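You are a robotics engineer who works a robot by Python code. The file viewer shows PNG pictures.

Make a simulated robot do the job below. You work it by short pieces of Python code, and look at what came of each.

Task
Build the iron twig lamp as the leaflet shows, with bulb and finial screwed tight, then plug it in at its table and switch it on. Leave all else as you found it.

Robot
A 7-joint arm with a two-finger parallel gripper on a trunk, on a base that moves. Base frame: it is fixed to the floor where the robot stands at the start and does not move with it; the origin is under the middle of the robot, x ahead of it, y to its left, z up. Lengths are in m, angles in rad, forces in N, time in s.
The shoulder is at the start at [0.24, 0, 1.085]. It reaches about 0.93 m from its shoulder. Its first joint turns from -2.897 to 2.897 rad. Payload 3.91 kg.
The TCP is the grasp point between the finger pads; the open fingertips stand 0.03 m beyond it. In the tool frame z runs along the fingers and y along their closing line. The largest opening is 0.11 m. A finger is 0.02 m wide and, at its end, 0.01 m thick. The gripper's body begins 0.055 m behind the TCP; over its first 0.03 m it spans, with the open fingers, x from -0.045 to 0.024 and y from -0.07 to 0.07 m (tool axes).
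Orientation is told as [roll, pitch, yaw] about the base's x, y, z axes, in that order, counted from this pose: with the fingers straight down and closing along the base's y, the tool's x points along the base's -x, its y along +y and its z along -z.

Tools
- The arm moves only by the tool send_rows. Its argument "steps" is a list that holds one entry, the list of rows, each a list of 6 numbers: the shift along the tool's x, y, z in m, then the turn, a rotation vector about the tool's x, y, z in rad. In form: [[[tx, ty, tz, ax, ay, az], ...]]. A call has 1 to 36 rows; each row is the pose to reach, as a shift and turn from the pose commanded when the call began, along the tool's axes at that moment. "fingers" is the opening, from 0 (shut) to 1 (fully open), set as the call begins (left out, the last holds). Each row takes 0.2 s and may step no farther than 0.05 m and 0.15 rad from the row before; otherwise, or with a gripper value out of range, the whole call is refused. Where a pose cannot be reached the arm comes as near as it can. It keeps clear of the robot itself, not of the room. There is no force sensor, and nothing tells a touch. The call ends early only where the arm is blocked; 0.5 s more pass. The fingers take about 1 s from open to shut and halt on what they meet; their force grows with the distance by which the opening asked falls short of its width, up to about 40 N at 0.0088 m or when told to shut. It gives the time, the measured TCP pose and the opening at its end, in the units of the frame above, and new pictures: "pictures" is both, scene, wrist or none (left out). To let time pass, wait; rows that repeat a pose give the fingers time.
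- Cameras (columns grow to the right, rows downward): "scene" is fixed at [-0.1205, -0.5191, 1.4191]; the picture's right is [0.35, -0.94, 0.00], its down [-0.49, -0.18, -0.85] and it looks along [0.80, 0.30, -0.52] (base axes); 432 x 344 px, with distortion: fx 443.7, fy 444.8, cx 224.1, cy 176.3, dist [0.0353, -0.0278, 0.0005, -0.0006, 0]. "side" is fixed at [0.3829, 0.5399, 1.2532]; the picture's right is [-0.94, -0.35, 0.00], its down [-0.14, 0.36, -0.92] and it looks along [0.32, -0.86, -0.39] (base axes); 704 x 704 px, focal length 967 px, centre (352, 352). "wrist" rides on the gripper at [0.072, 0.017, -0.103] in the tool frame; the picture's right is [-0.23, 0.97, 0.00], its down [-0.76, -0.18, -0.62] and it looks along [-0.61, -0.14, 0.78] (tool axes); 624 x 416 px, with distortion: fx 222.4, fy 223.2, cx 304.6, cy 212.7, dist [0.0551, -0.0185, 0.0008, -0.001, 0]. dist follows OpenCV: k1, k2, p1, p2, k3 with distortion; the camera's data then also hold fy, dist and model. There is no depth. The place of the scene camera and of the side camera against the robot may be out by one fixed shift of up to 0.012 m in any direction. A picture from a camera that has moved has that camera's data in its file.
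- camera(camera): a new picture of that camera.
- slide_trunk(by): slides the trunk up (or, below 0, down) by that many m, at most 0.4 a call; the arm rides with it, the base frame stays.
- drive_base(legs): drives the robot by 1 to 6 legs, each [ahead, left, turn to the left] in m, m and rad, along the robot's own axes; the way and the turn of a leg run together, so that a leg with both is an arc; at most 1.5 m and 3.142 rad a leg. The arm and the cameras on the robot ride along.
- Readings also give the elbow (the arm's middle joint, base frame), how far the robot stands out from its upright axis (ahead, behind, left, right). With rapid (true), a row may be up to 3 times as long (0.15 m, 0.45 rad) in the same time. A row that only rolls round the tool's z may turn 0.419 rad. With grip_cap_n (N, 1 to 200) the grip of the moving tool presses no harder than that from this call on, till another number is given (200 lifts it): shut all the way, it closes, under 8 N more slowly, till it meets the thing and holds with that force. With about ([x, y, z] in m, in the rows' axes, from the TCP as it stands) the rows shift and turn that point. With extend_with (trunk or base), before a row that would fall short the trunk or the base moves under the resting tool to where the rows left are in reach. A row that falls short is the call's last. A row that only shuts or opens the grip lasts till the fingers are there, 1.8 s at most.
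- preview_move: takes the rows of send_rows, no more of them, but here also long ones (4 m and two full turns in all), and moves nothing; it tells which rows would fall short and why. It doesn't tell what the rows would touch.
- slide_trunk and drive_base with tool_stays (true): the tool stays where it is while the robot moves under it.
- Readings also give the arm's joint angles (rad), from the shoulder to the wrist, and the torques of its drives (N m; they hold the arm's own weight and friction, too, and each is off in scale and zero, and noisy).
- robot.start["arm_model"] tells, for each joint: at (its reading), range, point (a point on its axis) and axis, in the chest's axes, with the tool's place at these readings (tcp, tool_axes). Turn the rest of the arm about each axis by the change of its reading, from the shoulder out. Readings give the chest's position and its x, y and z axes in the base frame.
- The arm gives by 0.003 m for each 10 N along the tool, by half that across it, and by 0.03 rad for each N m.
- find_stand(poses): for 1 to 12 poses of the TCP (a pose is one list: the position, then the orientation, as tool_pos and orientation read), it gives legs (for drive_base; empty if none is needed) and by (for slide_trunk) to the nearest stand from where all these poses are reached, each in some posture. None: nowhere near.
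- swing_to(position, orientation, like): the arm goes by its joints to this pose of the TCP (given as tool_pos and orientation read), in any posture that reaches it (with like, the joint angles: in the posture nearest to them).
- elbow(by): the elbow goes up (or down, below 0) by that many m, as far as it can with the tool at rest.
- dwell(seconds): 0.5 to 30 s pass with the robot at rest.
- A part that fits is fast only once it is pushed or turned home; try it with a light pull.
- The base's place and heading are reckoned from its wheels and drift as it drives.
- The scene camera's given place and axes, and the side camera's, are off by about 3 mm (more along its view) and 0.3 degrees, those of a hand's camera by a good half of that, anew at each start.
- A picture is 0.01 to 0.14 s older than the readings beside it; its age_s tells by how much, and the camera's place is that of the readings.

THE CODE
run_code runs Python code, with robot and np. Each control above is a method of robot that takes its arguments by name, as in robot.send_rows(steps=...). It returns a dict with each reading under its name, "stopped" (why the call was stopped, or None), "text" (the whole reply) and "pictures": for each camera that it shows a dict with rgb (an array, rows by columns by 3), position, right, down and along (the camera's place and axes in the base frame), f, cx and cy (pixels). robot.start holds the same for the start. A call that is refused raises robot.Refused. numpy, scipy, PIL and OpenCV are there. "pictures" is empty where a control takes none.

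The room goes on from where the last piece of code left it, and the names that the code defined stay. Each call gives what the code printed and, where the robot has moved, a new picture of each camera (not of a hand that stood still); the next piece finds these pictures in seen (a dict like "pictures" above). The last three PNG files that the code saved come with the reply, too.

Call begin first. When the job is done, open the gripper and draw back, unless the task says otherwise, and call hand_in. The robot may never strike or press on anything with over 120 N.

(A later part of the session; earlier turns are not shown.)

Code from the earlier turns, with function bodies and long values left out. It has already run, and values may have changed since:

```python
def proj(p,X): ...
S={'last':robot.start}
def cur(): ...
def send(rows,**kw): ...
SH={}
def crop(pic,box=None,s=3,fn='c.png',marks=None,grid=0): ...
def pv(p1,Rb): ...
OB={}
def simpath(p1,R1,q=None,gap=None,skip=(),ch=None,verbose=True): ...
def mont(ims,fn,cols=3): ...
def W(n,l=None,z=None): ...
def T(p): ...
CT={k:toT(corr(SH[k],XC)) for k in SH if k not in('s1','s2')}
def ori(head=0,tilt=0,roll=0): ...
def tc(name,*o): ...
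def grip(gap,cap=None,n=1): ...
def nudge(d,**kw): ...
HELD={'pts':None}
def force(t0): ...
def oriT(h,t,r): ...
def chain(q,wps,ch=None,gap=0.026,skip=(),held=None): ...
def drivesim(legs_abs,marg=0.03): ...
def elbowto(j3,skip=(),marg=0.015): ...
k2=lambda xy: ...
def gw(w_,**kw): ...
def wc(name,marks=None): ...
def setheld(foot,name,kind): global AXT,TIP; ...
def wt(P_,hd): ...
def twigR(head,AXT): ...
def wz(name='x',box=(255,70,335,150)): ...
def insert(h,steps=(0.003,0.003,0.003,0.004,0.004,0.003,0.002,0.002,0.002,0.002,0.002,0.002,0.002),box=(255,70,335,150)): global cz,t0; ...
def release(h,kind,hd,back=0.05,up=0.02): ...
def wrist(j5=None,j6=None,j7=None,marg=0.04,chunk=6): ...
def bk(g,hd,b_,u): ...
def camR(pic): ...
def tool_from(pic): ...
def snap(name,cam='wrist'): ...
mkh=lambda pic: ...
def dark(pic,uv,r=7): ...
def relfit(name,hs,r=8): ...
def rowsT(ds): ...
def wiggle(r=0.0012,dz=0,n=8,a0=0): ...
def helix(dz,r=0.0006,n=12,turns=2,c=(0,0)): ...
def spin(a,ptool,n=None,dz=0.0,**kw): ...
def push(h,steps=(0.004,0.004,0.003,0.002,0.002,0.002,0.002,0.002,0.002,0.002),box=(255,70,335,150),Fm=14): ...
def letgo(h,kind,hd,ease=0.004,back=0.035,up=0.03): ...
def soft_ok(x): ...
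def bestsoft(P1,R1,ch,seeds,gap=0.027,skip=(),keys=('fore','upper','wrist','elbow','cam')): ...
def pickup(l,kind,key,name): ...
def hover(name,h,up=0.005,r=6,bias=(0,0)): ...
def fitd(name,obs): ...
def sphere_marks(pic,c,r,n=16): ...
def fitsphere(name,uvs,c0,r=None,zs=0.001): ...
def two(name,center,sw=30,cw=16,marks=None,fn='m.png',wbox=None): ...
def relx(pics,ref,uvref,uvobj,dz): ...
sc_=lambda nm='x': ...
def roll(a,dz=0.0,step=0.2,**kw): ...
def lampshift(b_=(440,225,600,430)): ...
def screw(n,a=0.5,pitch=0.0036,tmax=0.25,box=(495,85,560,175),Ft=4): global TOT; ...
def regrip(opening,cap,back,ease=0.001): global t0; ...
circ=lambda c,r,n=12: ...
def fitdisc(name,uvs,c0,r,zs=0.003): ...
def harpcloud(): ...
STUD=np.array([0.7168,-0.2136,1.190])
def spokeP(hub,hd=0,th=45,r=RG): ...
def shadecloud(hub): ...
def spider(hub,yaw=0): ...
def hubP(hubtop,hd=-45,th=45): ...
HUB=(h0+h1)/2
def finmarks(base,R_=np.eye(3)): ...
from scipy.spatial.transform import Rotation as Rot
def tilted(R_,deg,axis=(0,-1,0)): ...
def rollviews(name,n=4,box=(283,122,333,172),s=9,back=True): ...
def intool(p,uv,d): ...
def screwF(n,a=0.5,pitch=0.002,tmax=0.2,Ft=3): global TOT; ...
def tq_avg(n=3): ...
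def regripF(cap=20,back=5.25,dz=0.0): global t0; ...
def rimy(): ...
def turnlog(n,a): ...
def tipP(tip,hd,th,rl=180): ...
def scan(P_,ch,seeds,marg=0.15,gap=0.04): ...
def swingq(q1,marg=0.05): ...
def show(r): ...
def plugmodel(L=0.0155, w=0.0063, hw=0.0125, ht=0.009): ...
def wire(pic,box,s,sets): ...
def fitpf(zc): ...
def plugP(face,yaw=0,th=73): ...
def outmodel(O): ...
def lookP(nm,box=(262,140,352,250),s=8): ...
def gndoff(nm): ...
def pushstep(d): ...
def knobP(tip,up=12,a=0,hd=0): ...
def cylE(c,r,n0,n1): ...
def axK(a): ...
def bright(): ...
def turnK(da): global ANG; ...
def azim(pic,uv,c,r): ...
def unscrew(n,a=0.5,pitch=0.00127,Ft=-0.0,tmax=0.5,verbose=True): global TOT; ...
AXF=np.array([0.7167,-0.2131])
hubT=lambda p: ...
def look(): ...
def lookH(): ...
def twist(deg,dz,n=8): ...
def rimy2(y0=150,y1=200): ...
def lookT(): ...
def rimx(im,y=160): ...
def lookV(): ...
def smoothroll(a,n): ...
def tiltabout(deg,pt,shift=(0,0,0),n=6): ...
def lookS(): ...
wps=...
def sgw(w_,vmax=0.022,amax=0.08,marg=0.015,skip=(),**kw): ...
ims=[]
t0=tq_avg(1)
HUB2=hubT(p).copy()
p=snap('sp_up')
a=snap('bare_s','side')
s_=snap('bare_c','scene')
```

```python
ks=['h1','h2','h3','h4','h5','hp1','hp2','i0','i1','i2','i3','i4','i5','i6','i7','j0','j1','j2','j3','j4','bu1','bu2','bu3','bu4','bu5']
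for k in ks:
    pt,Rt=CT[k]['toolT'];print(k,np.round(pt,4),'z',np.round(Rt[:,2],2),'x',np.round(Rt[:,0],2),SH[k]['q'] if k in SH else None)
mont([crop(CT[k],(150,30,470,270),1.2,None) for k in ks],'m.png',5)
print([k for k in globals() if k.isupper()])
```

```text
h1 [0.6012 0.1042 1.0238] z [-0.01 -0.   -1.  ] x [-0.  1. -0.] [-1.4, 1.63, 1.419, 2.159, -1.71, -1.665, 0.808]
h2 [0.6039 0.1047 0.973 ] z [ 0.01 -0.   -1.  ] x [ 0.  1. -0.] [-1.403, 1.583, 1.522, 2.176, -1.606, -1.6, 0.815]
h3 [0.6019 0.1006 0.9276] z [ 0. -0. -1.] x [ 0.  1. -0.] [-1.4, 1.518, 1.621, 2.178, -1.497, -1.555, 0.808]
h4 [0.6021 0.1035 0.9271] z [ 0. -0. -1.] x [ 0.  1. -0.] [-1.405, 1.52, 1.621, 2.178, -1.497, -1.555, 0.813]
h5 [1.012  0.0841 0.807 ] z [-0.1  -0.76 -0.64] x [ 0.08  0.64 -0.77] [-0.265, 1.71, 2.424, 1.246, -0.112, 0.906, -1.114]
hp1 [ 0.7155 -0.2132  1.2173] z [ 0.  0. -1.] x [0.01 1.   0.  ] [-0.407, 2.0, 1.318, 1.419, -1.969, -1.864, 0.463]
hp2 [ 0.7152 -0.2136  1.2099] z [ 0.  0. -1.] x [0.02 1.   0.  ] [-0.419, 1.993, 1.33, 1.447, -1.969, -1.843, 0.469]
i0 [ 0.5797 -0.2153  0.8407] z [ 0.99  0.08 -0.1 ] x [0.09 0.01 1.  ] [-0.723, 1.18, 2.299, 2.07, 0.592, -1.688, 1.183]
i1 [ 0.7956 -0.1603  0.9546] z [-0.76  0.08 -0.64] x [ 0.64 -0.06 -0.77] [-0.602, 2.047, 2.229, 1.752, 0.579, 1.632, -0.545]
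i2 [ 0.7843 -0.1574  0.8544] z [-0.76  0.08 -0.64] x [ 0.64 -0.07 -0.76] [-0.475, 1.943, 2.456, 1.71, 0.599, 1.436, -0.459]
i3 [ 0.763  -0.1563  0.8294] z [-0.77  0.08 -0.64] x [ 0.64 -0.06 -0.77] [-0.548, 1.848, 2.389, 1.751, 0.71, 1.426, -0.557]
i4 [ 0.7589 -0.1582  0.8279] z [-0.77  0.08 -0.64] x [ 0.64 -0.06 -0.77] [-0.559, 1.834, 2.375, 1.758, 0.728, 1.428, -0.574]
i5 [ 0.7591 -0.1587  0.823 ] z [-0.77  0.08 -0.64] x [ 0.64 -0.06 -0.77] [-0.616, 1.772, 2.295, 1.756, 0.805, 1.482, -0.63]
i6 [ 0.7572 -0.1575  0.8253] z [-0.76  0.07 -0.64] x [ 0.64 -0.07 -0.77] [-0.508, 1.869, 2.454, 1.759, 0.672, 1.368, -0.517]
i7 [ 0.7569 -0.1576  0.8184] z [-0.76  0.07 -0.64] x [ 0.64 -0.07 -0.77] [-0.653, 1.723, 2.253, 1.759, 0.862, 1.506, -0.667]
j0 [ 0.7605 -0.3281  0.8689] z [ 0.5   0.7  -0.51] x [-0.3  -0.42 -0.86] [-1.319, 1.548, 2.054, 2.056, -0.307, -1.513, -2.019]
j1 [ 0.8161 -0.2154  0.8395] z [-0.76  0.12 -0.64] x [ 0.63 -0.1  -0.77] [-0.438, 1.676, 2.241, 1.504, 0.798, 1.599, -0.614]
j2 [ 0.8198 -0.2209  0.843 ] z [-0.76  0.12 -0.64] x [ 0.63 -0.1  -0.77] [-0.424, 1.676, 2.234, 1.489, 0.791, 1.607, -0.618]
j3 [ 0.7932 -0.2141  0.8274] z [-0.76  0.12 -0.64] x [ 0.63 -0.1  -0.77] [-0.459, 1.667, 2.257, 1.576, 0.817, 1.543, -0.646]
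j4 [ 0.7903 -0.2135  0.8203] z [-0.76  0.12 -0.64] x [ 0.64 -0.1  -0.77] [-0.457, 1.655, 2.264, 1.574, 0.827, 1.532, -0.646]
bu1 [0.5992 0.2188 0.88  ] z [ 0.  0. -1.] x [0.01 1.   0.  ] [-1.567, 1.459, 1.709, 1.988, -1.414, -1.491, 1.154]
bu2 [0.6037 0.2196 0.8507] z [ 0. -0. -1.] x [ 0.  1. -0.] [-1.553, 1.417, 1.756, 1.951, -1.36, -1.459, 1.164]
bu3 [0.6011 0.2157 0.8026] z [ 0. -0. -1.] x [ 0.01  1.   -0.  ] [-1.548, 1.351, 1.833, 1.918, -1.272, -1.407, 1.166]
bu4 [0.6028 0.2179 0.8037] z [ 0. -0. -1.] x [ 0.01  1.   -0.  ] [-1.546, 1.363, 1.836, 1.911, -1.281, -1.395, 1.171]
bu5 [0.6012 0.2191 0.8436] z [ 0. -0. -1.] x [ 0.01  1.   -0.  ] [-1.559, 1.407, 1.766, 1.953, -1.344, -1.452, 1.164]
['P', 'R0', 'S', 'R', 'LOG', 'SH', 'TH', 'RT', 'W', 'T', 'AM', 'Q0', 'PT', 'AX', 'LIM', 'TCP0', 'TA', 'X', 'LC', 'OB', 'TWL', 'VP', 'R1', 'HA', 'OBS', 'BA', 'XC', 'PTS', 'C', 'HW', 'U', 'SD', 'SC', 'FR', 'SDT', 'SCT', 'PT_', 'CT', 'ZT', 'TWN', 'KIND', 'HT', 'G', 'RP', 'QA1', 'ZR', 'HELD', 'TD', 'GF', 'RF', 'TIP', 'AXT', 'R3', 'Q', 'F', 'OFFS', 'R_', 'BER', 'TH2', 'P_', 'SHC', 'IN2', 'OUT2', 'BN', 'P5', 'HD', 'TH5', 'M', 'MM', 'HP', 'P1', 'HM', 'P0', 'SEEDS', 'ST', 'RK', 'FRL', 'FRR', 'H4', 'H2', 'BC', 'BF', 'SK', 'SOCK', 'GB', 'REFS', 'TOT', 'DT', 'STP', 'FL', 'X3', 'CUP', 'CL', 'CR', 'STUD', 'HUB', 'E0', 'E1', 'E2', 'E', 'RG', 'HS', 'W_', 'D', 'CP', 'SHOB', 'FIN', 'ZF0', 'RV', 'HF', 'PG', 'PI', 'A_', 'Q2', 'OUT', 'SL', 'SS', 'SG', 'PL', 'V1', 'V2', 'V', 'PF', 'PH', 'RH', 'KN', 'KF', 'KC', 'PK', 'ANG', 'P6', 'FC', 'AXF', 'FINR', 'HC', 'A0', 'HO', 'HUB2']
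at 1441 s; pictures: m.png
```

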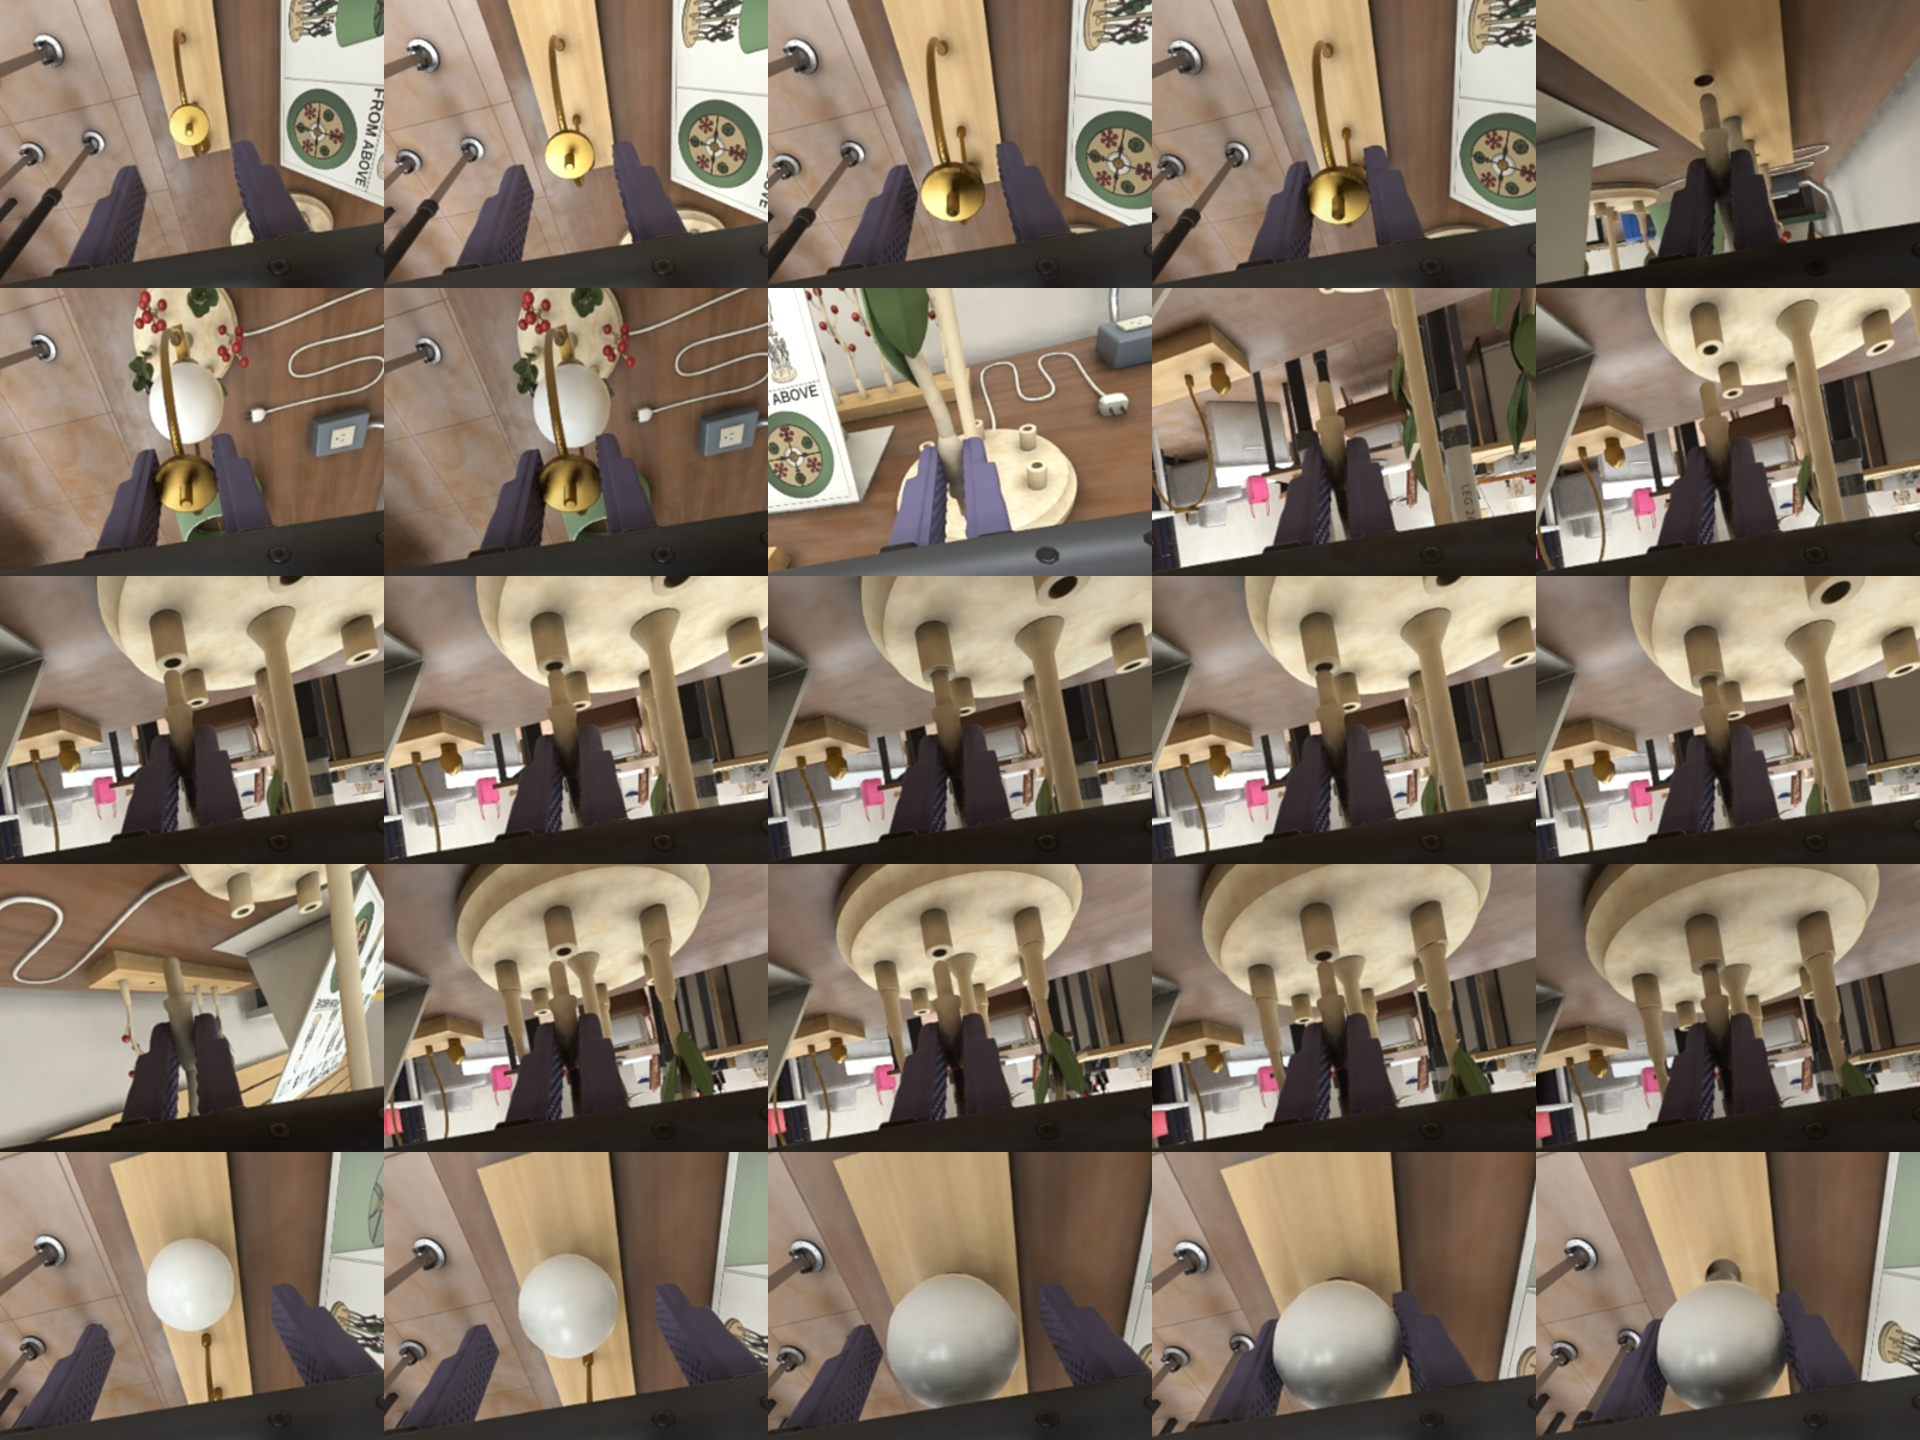

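```python
wps=[hubP([0.70,-0.55,1.2],-40),hubP([0.70,-0.42,1.30],-35),(np.r_[AXF,1.285],ori(-20,15,180)),(np.r_[AXF,1.258],ori(20,0,180)),(np.r_[AXF,1.235],ori(90,0,180))]
qs=chain(np.array(S['last']['joint angles']),wps,None,0.04,(),None)
for w_ in wps: r=gw(w_,marg=0.012)
p=snap('hh0');pt,Rt=p['toolT'];ax=np.r_[pt[:2]+Rt[:2,2]*0.045,1.190]
crop(p,(255,100,355,200),9,'m.png',proj(p,np.vstack([circ(ax,0.015,16),[ax+[0,0,0.013]]])),10);
```

```text
ok   [ 0.689 -0.541  1.219] [ 0.17  1.74  1.18  1.41 -1.08 -1.47  2.3 ] elb [ 0.56 -0.12  1.22] {}
ok   [ 0.688 -0.412  1.319] [-0.08  1.85  0.98  1.56 -1.23 -1.66  2.31] elb [ 0.57 -0.03  1.26] {}
ok   [ 0.717 -0.213  1.285] [-0.39  1.89  0.99  1.46 -1.65 -1.99  2.34] elb [0.55 0.07 1.27] {}
ok   [ 0.717 -0.213  1.258] [-0.37  2.    1.23  1.29 -1.93 -1.99  1.71] elb [0.54 0.06 1.31] {'finger': (0.032, 'harpL')}
ok   [ 0.717 -0.213  1.235] [-0.42  2.08  1.37  1.35 -2.05 -1.85  0.51] elb [0.52 0.07 1.33] {'finger': (0.016, 'harpL')}
[ 0.688 -0.541  1.218] [0.162, 1.749, 1.189, 1.414, -1.087, -1.464, 2.3] {}
[ 0.689 -0.412  1.318] [-0.087, 1.852, 0.981, 1.564, -1.241, -1.648, 2.316] {}
[ 0.715 -0.213  1.288] [-0.429, 1.953, 1.049, 1.452, -1.731, -1.925, 2.349] {}
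[ 0.718 -0.213  1.256] [-0.351, 1.972, 1.19, 1.292, -1.883, -2.025, 1.695] {'finger': (0.031, 'harpL')}
[ 0.718 -0.214  1.234] [-0.408, 2.032, 1.316, 1.351, -1.99, -1.894, 0.494] {'finger': (0.015, 'harpL')}
at 1451 s; pictures: scene, wrist, side, m.png
```

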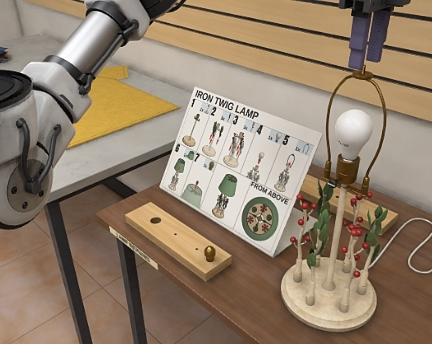

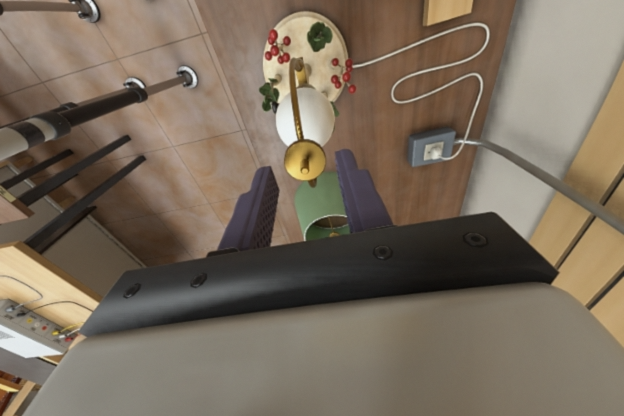

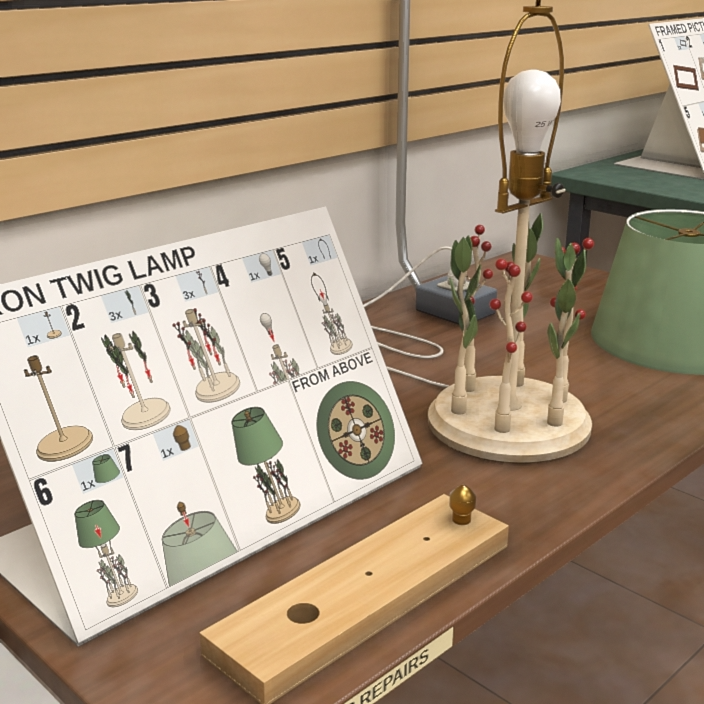

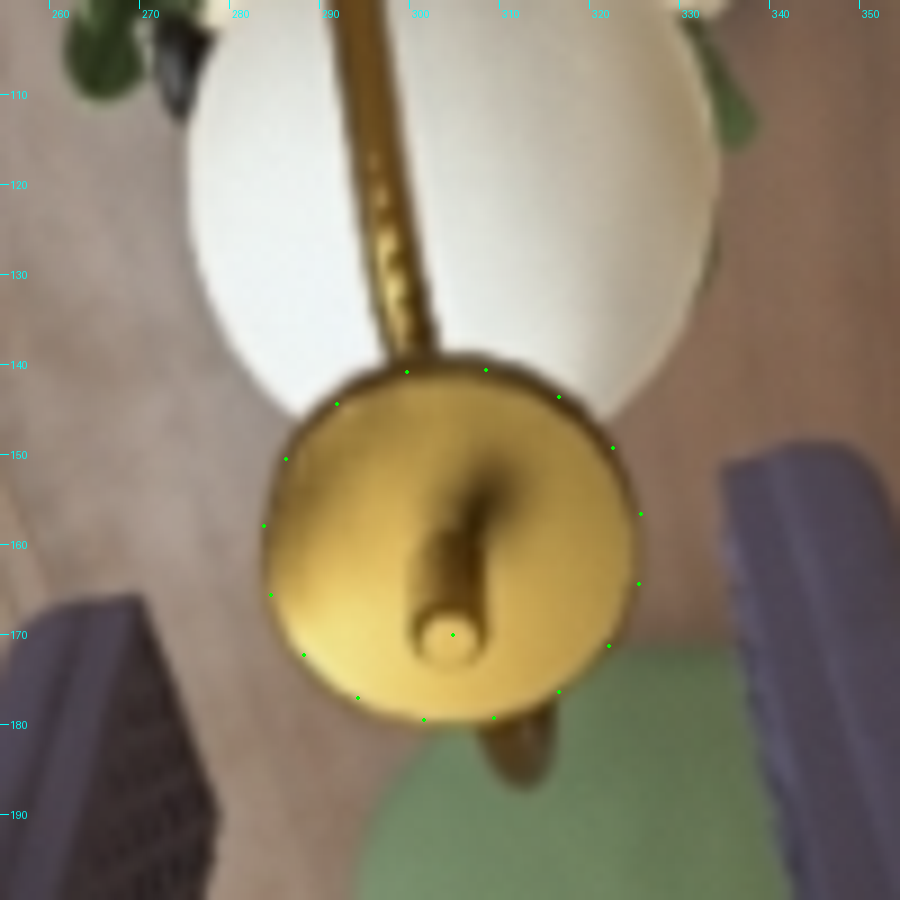

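```python
r=nudge([-0.0002,0,-0.038],step=0.01);t0=tq_avg(3)
r=grip(0,cap=5,n=2);r=grip(0,cap=20,n=2);print(r['finger_gap'],force(t0))
p=snap('hh1');snap('hh1s','side');snap('hh1c','scene');print(p['toolT'][0]);HSEAT=p['toolT'][0].copy()
ims=[]
for i in range(7):
    r=nudge([0,0,0.0006]);a=snap('x','side');ims.append(crop(a,(492,170,556,215),4,None));print(np.round(T(r['tool_pos']),4),force(t0)[0])
mont(ims,'m.png',7)
```

```text
0.029 (array([ 0.3, -0. , -0.1]), array([-0.  ,  0.07, -0.01]))
[ 0.716  -0.214   1.1979]
[ 0.7178 -0.2143  1.1969] [ 0.3 -0.3 -0.6]
[ 0.7181 -0.2143  1.1979] [ 0.  -0.1 -0.6]
[ 0.7184 -0.2141  1.1989] [-0.2 -0.1 -1.6]
[ 0.7173 -0.2131  1.1997] [-0.6  0.5 -1.4]
[ 0.7186 -0.2152  1.199 ] [-0.5  0.5 -1.8]
[ 0.7173 -0.2135  1.2025] [ 0.7 -0.8 -1. ]
[ 0.7174 -0.212   1.2025] [ 0.3  0.5 -1.1]
at 1460 s; pictures: scene, wrist, side, m.png
```

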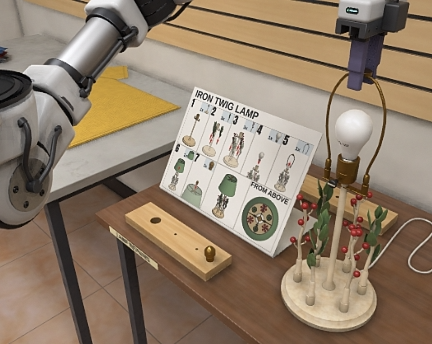

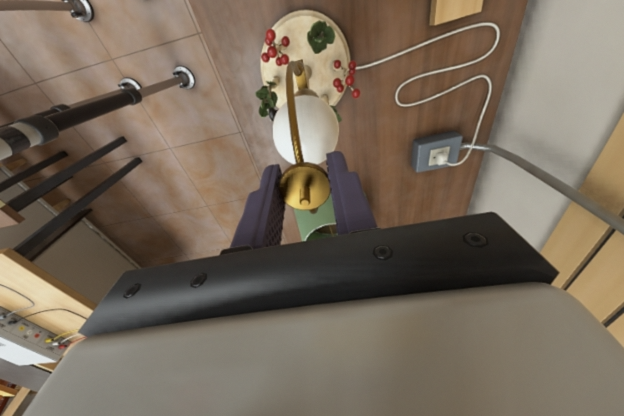

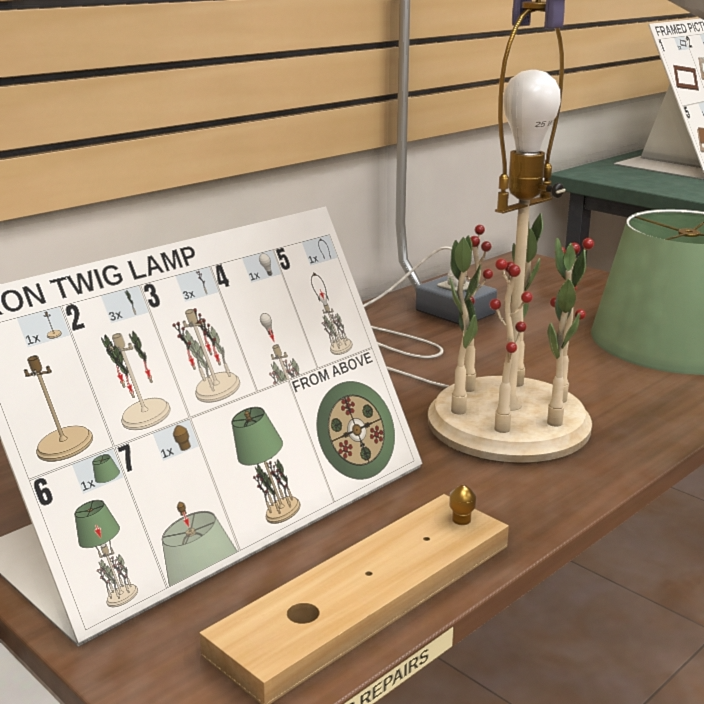

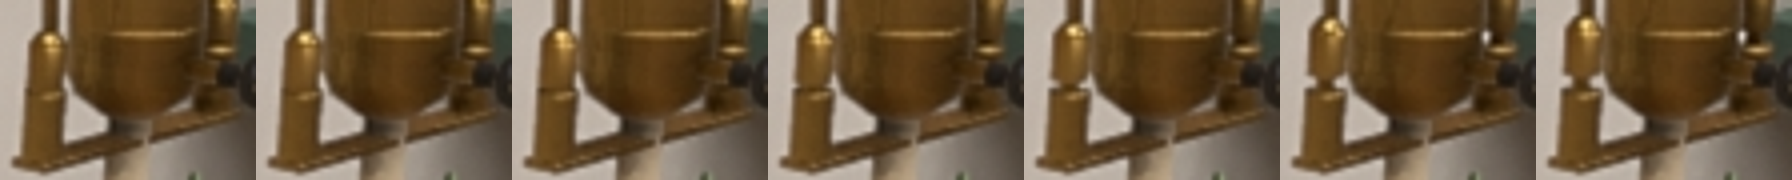

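```python
Rt=oriT(90,0,180);p0=np.r_[STUD[:2],1.197]
HH=(OB['harpL']-p0)@Rt;print(HH.min(0),HH.max(0),len(HH))
OB_harpL=OB.pop('harpL');HELD['pts']=HH[HH[:,2]>0.035]
r=nudge([0,0,0.020],step=0.005)
snap('hh2');snap('hh2s','side');snap('hh2c','scene');print(CT['hh2']['toolT'][0])
RH_=ori(90,0,180)
wps=[(np.r_[AXF[0]-0.10,AXF[1],1.225],RH_),(np.array([0.60,-0.05,1.225]),RH_),(np.array([0.602,0.104,1.15]),RH_),(np.array([0.602,0.104,0.96]),RH_)]
qs=chain(np.array(S['last']['joint angles']),wps,None,0.029,(),HELD['pts'])
mont([crop(CT['hh2s'],(485,140,585,220),8,None,None,10),crop(CT['hh2c'],(315,150,385,205),11,None,None,10)],'m.png',2)
```

```text
[-0.051 -0.015 -0.006] [0.051 0.015 0.204] 113
[ 0.7178 -0.2129  1.221 ]
ok   [ 0.617 -0.213  1.225] [-0.57  2.06  1.19  1.73 -2.13 -1.82  0.24] elb [0.5  0.11 1.32] {'held': (0.011, 'lamp')}
ok   [ 0.6   -0.05   1.225] [-0.99  1.92  1.01  1.91 -2.12 -1.94  0.45] elb [0.43 0.23 1.28] {}
ok   [0.602 0.104 1.15 ] [-1.31  1.68  1.06  1.98 -1.9  -1.98  0.79] elb [0.35 0.31 1.2 ] {}
ok   [0.602 0.104 0.96 ] [-1.4   1.42  1.42  2.16 -1.52 -1.78  0.82] elb [0.32 0.32 1.09] {'held': (0.015, 'rack1')}
at 1462 s; pictures: scene, wrist, side, m.png
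```

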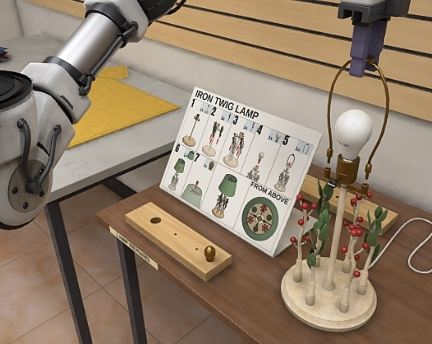

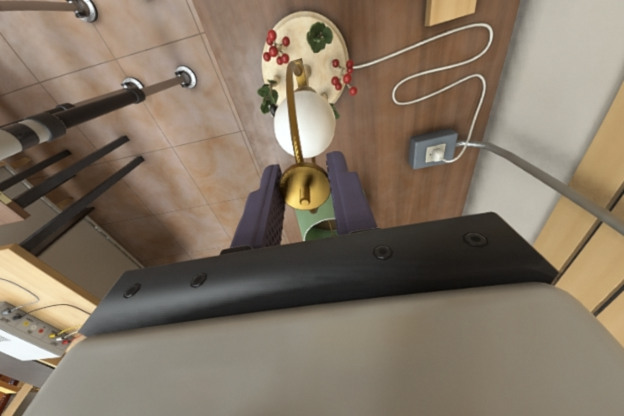

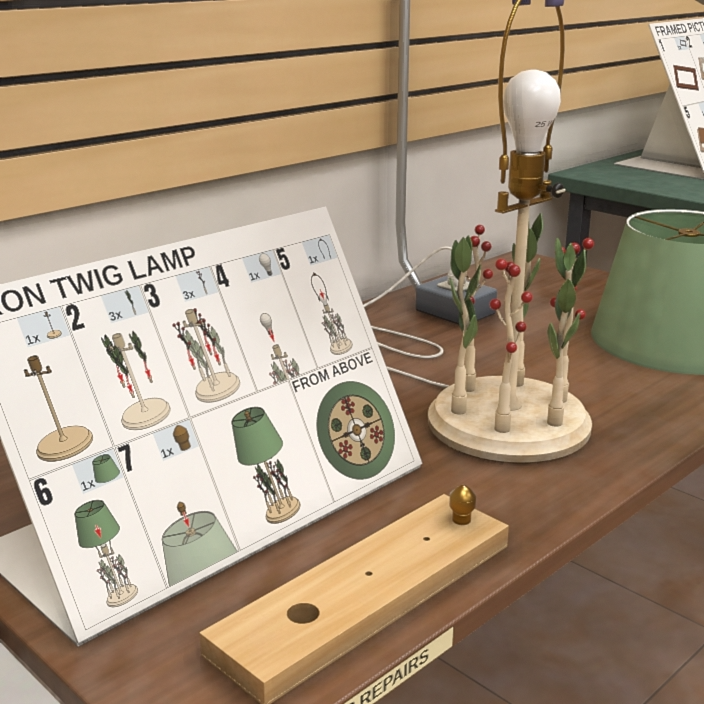

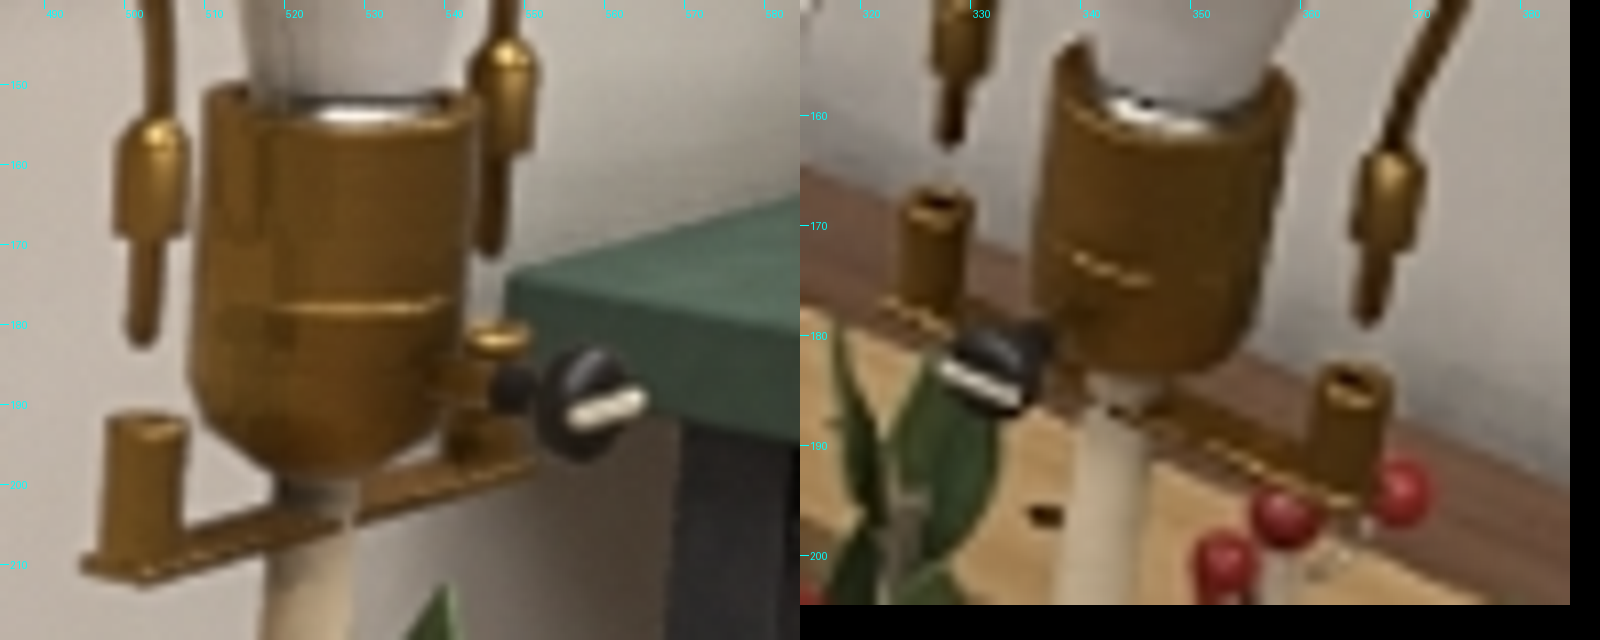

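```python
for i,w_ in enumerate(wps): r=sgw(w_,vmax=0.015 if i==0 else 0.03,marg=0.008)
a=snap('hr_s','side');s_=snap('hr_c','scene');p=snap('hr_w');print(p['toolT'][0],p['toolT'][1][:,2])
mont([crop(a,(340,490,460,590),7,None,None,10),crop(s_,(160,215,215,260),15,None,None,5)],'m.png',2)
mont([crop(p,(270,45,350,215),5,None,None,10),crop(CT['h4'],(270,45,350,215),5,None,None,10),crop(CT['hh2'],(270,45,350,215),5,None,None,10)],'a.png',3)
```

```text
[ 0.617 -0.214  1.225] [-0.567, 2.053, 1.194, 1.726, -2.126, -1.82, 0.244] 0.029
[ 0.599 -0.052  1.224] [-0.986, 1.922, 1.011, 1.911, -2.121, -1.939, 0.433] 0.029
[0.601 0.107 1.151] [-1.396, 1.854, 1.162, 1.981, -2.004, -1.81, 0.874] 0.029
[0.603 0.102 0.96 ] [-1.41, 1.632, 1.532, 2.161, -1.644, -1.567, 0.812] 0.029
[0.6021 0.0997 0.9586] [ 0.0003 -0.0031 -1.    ]
at 1471 s; pictures: scene, wrist, side, m.png, a.png
```

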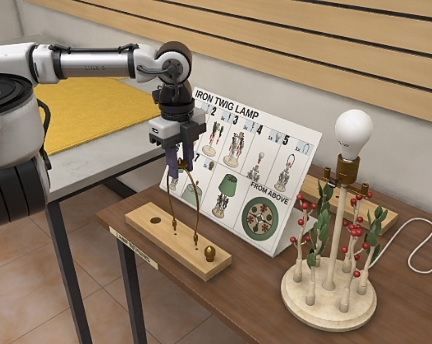

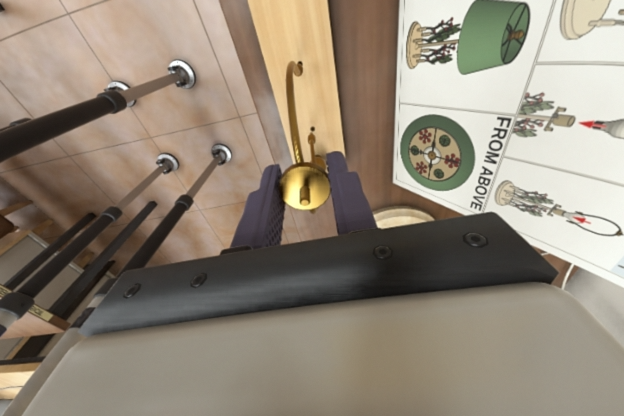

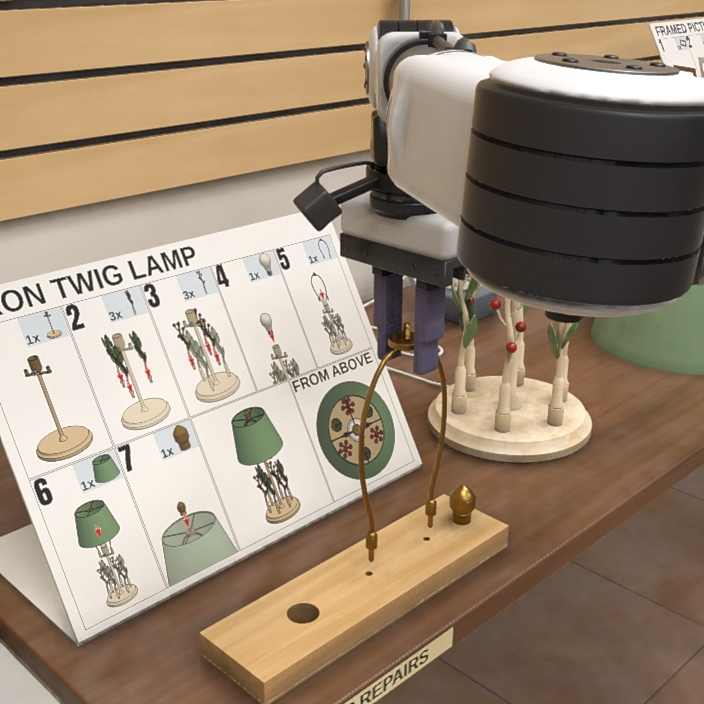

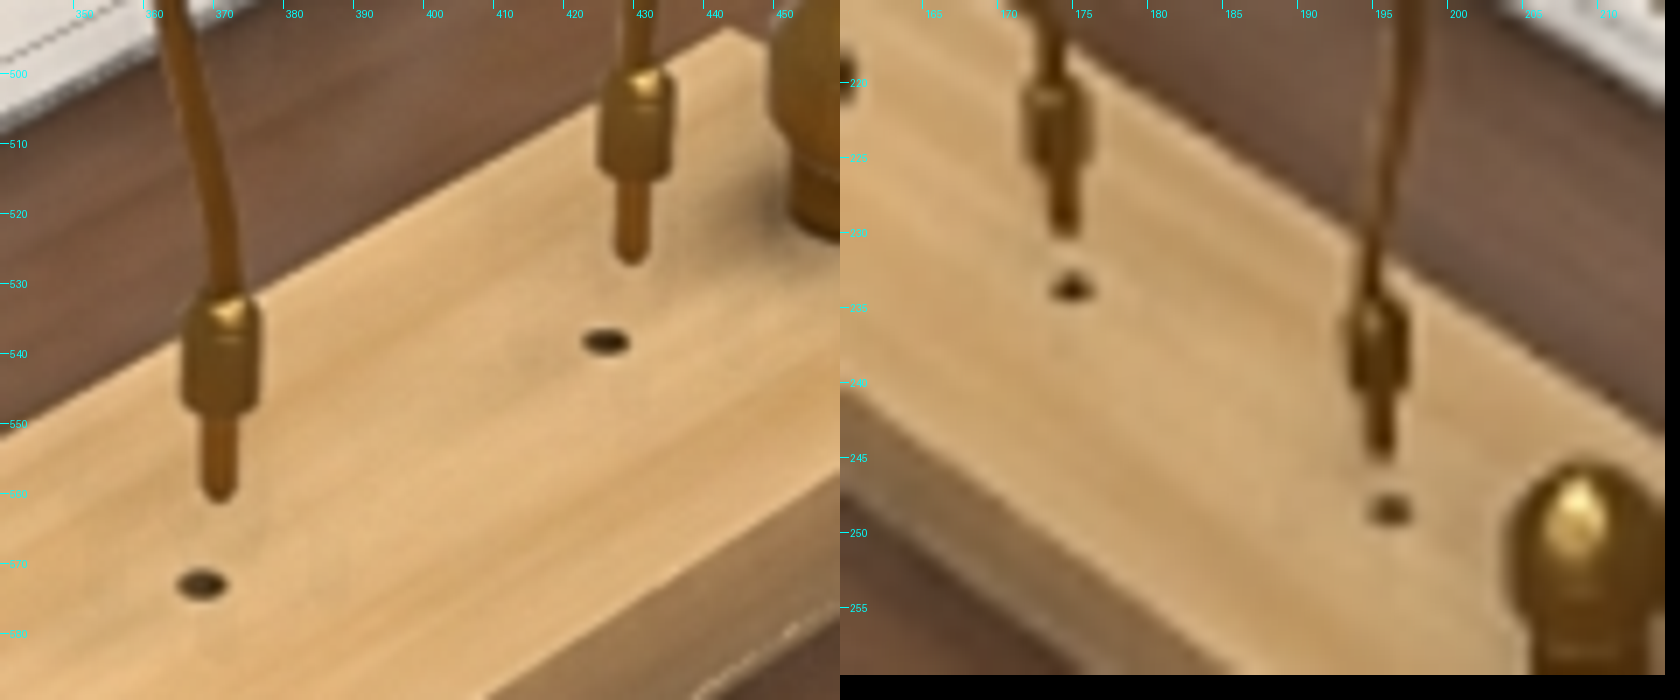

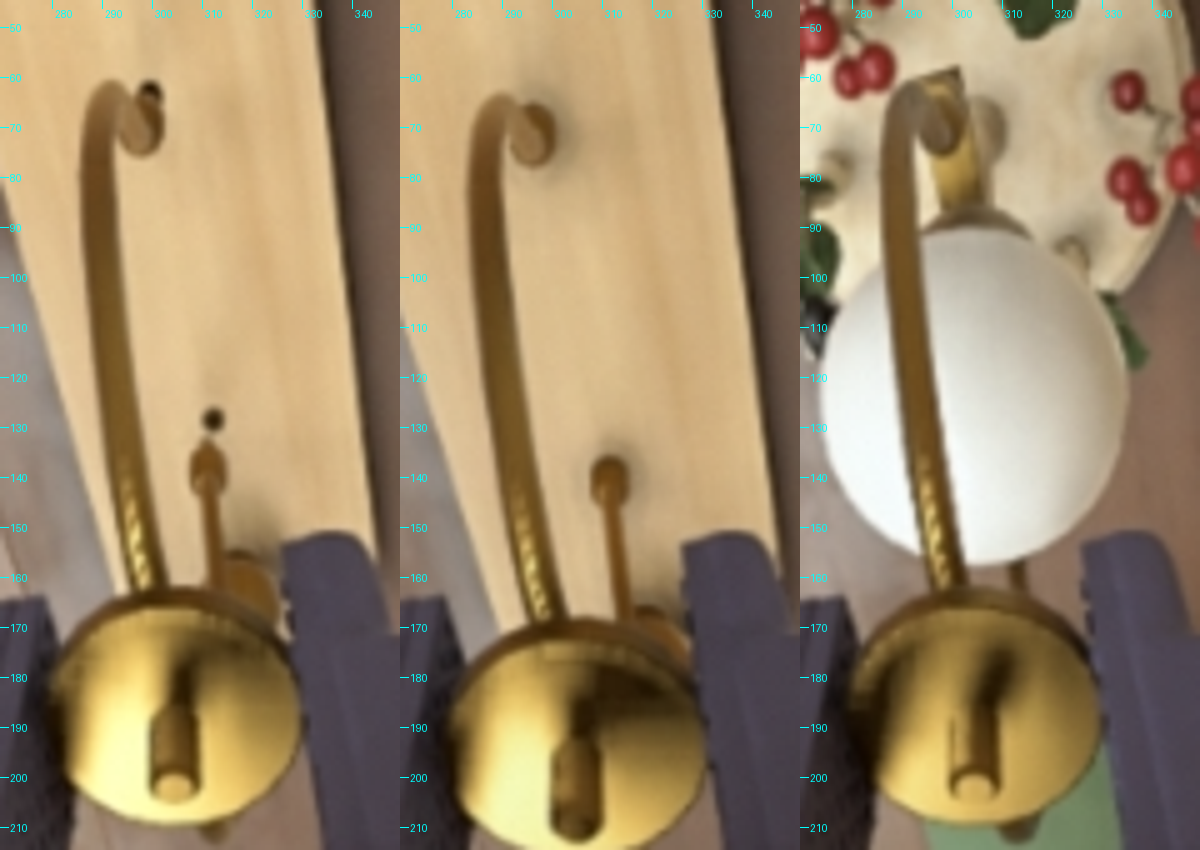

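```python
hA=tc('holeA',('hr_s',np.array([368.3,573.2])),('hr_c',np.array([175.0,233.7])))
hB=tc('holeB',('hr_s',np.array([426.0,538.4])),('hr_c',np.array([196.2,248.5])))
pA=tc('pinA',('hr_s',np.array([370.8,559.5])),('hr_c',np.array([174.4,229.6])))
pB=tc('pinB',('hr_s',np.array([429.8,525.5])),('hr_c',np.array([195.6,244.6])))
dA,dB=hA-pA,hB-pB;print(np.round(dA*1000,1),np.round(dB*1000,1))
d=(dA+dB)/2;yaw=-(dA[0]-dB[0])/np.linalg.norm(hA-hB);print(np.degrees(yaw))
r=nudge([d[0],d[1],-0.006]);roll(-yaw)
def lookR():
    a=snap('hr_s','side');s_=snap('hr_c','scene');p=snap('hr_w');print(np.round(p['toolT'][0],4),force(t0)[0])
    ims.extend([crop(a,(355,505,445,585),6,None,None,10),crop(s_,(165,218,205,254),13,None,None,5),crop(p,(280,50,330,150),4.8,None,None,10)])
t0=tq_avg(2);ims=[];lookR();mont(ims,'m.png',3)
```

```text
holeA [0.6025 0.1438 0.7414] [-0.6 -0.9] [-0.2  0.3]
holeB [0.6026 0.0679 0.7418] [-0.5 -0.6] [-0.1  0.3]
pinA [0.6009 0.1425 0.7555] [-0.6 -0.8] [-0.2  0.3]
pinB [0.6    0.0662 0.7559] [-0.4 -0.5] [-0.1  0.2]
[  1.7   1.3 -14.1] [  2.6   1.7 -14.1]
0.6813947868896127
[0.6038 0.1022 0.9538] [-0.1  0.1  0.1]
at 1473 s; pictures: scene, wrist, side, m.png
```

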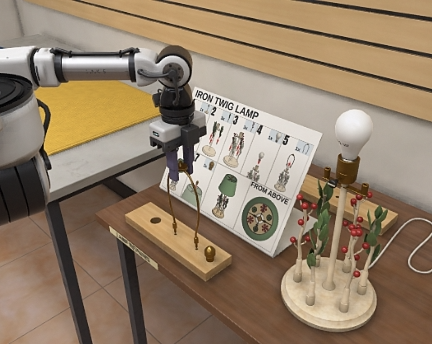

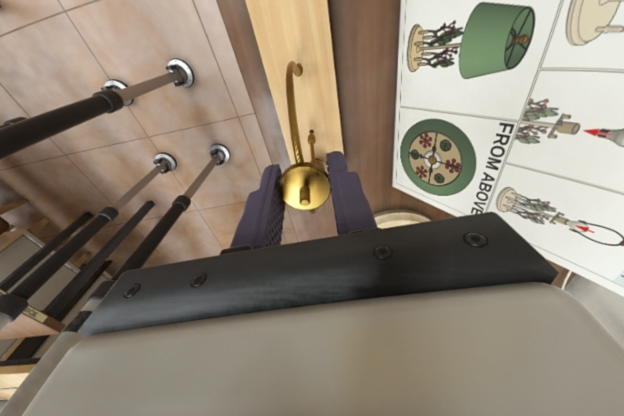

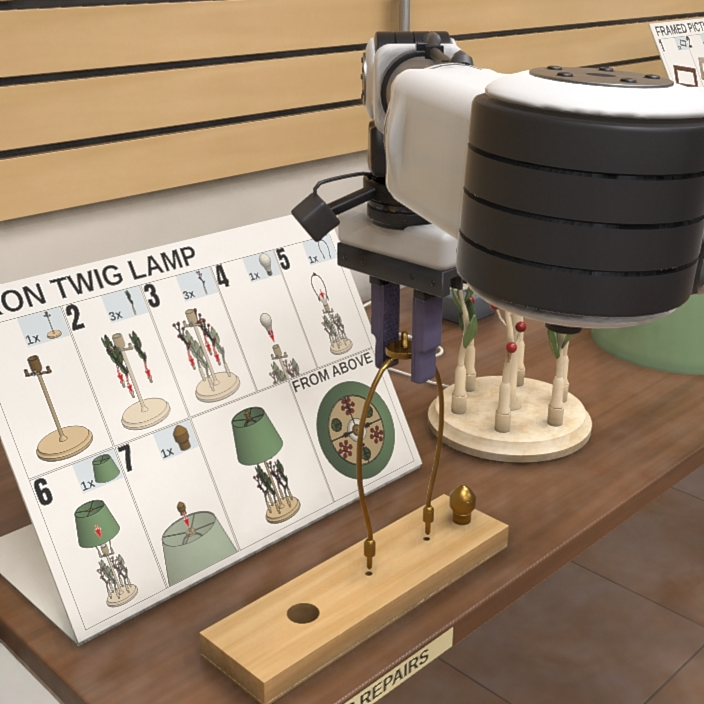

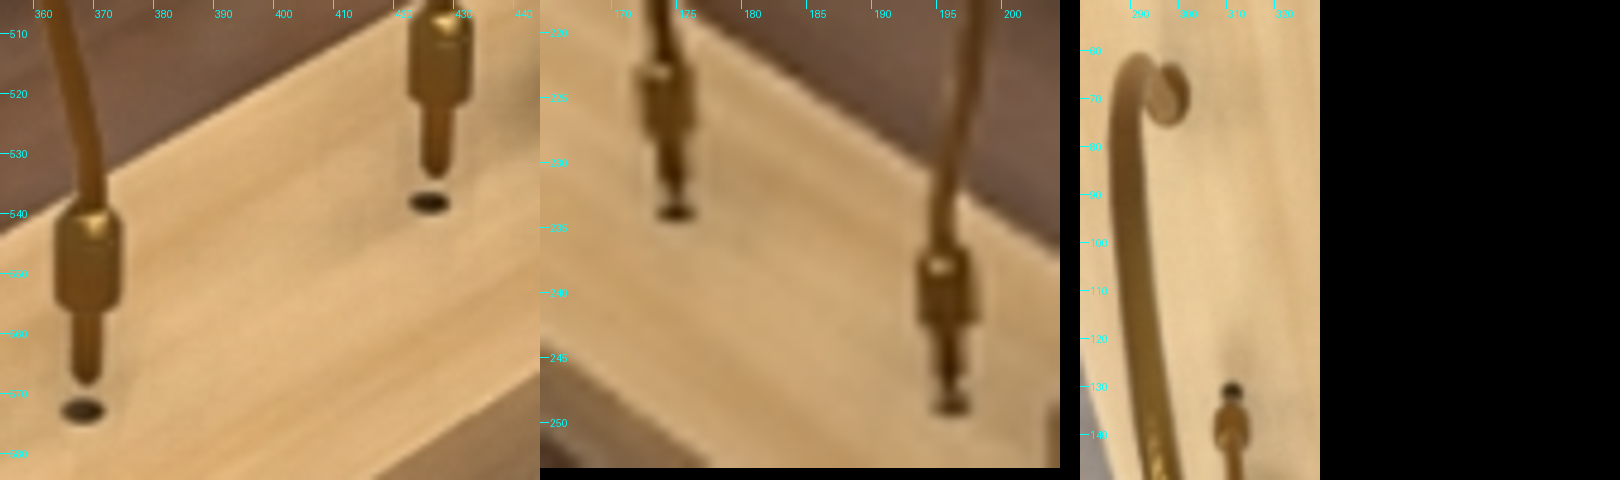

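```python
nudge([0.0005,0.0002,-0.003]);ims=[];lookR()
for i in range(14):
    r=nudge([0,0,-0.0015]);F=force(t0)[0];print(np.round(T(r['tool_pos']),4),F)
    if i in(2,6): lookR()
    if F[2]>3: break
lookR();mont(ims,'m.png',3)
```

```text
[0.6049 0.1037 0.9496] [ 0.1  0.4 -0. ]
[0.6065 0.1028 0.9482] [-0.1  0.1  0.9]
[0.6058 0.1045 0.9481] [-0.7  0.4  0.3]
[0.6058 0.1046 0.946 ] [-1.1  0.2  1.5]
[0.6041 0.1038 0.9458] [-1.1  0.2  1.5]
[0.6052 0.1041 0.9446] [-0.2 -0.   1.8]
[0.6057 0.1042 0.9432] [0.  0.2 1.8]
[0.6051 0.1033 0.9413] [ 0.  -0.1  0.7]
[0.606  0.1044 0.94  ] [-0.3 -0.2  0.8]
[0.6049 0.1035 0.9403] [-0.3 -0.2  0.8]
[0.6056 0.1042 0.9396] [-0.1  0.1  0.8]
[0.6062 0.1022 0.9375] [-0.4  0.3 -0.3]
[0.6054 0.1036 0.9351] [ 1.   0.3 -0.8]
[0.606  0.1036 0.9335] [-0.   0.5  1.1]
[0.6057 0.1025 0.9336] [ 0.4 -0.1  4.2]
[0.6034 0.1035 0.9335] [ 0.4 -0.1  4.2]
at 1480 s; pictures: scene, wrist, side, m.png
```

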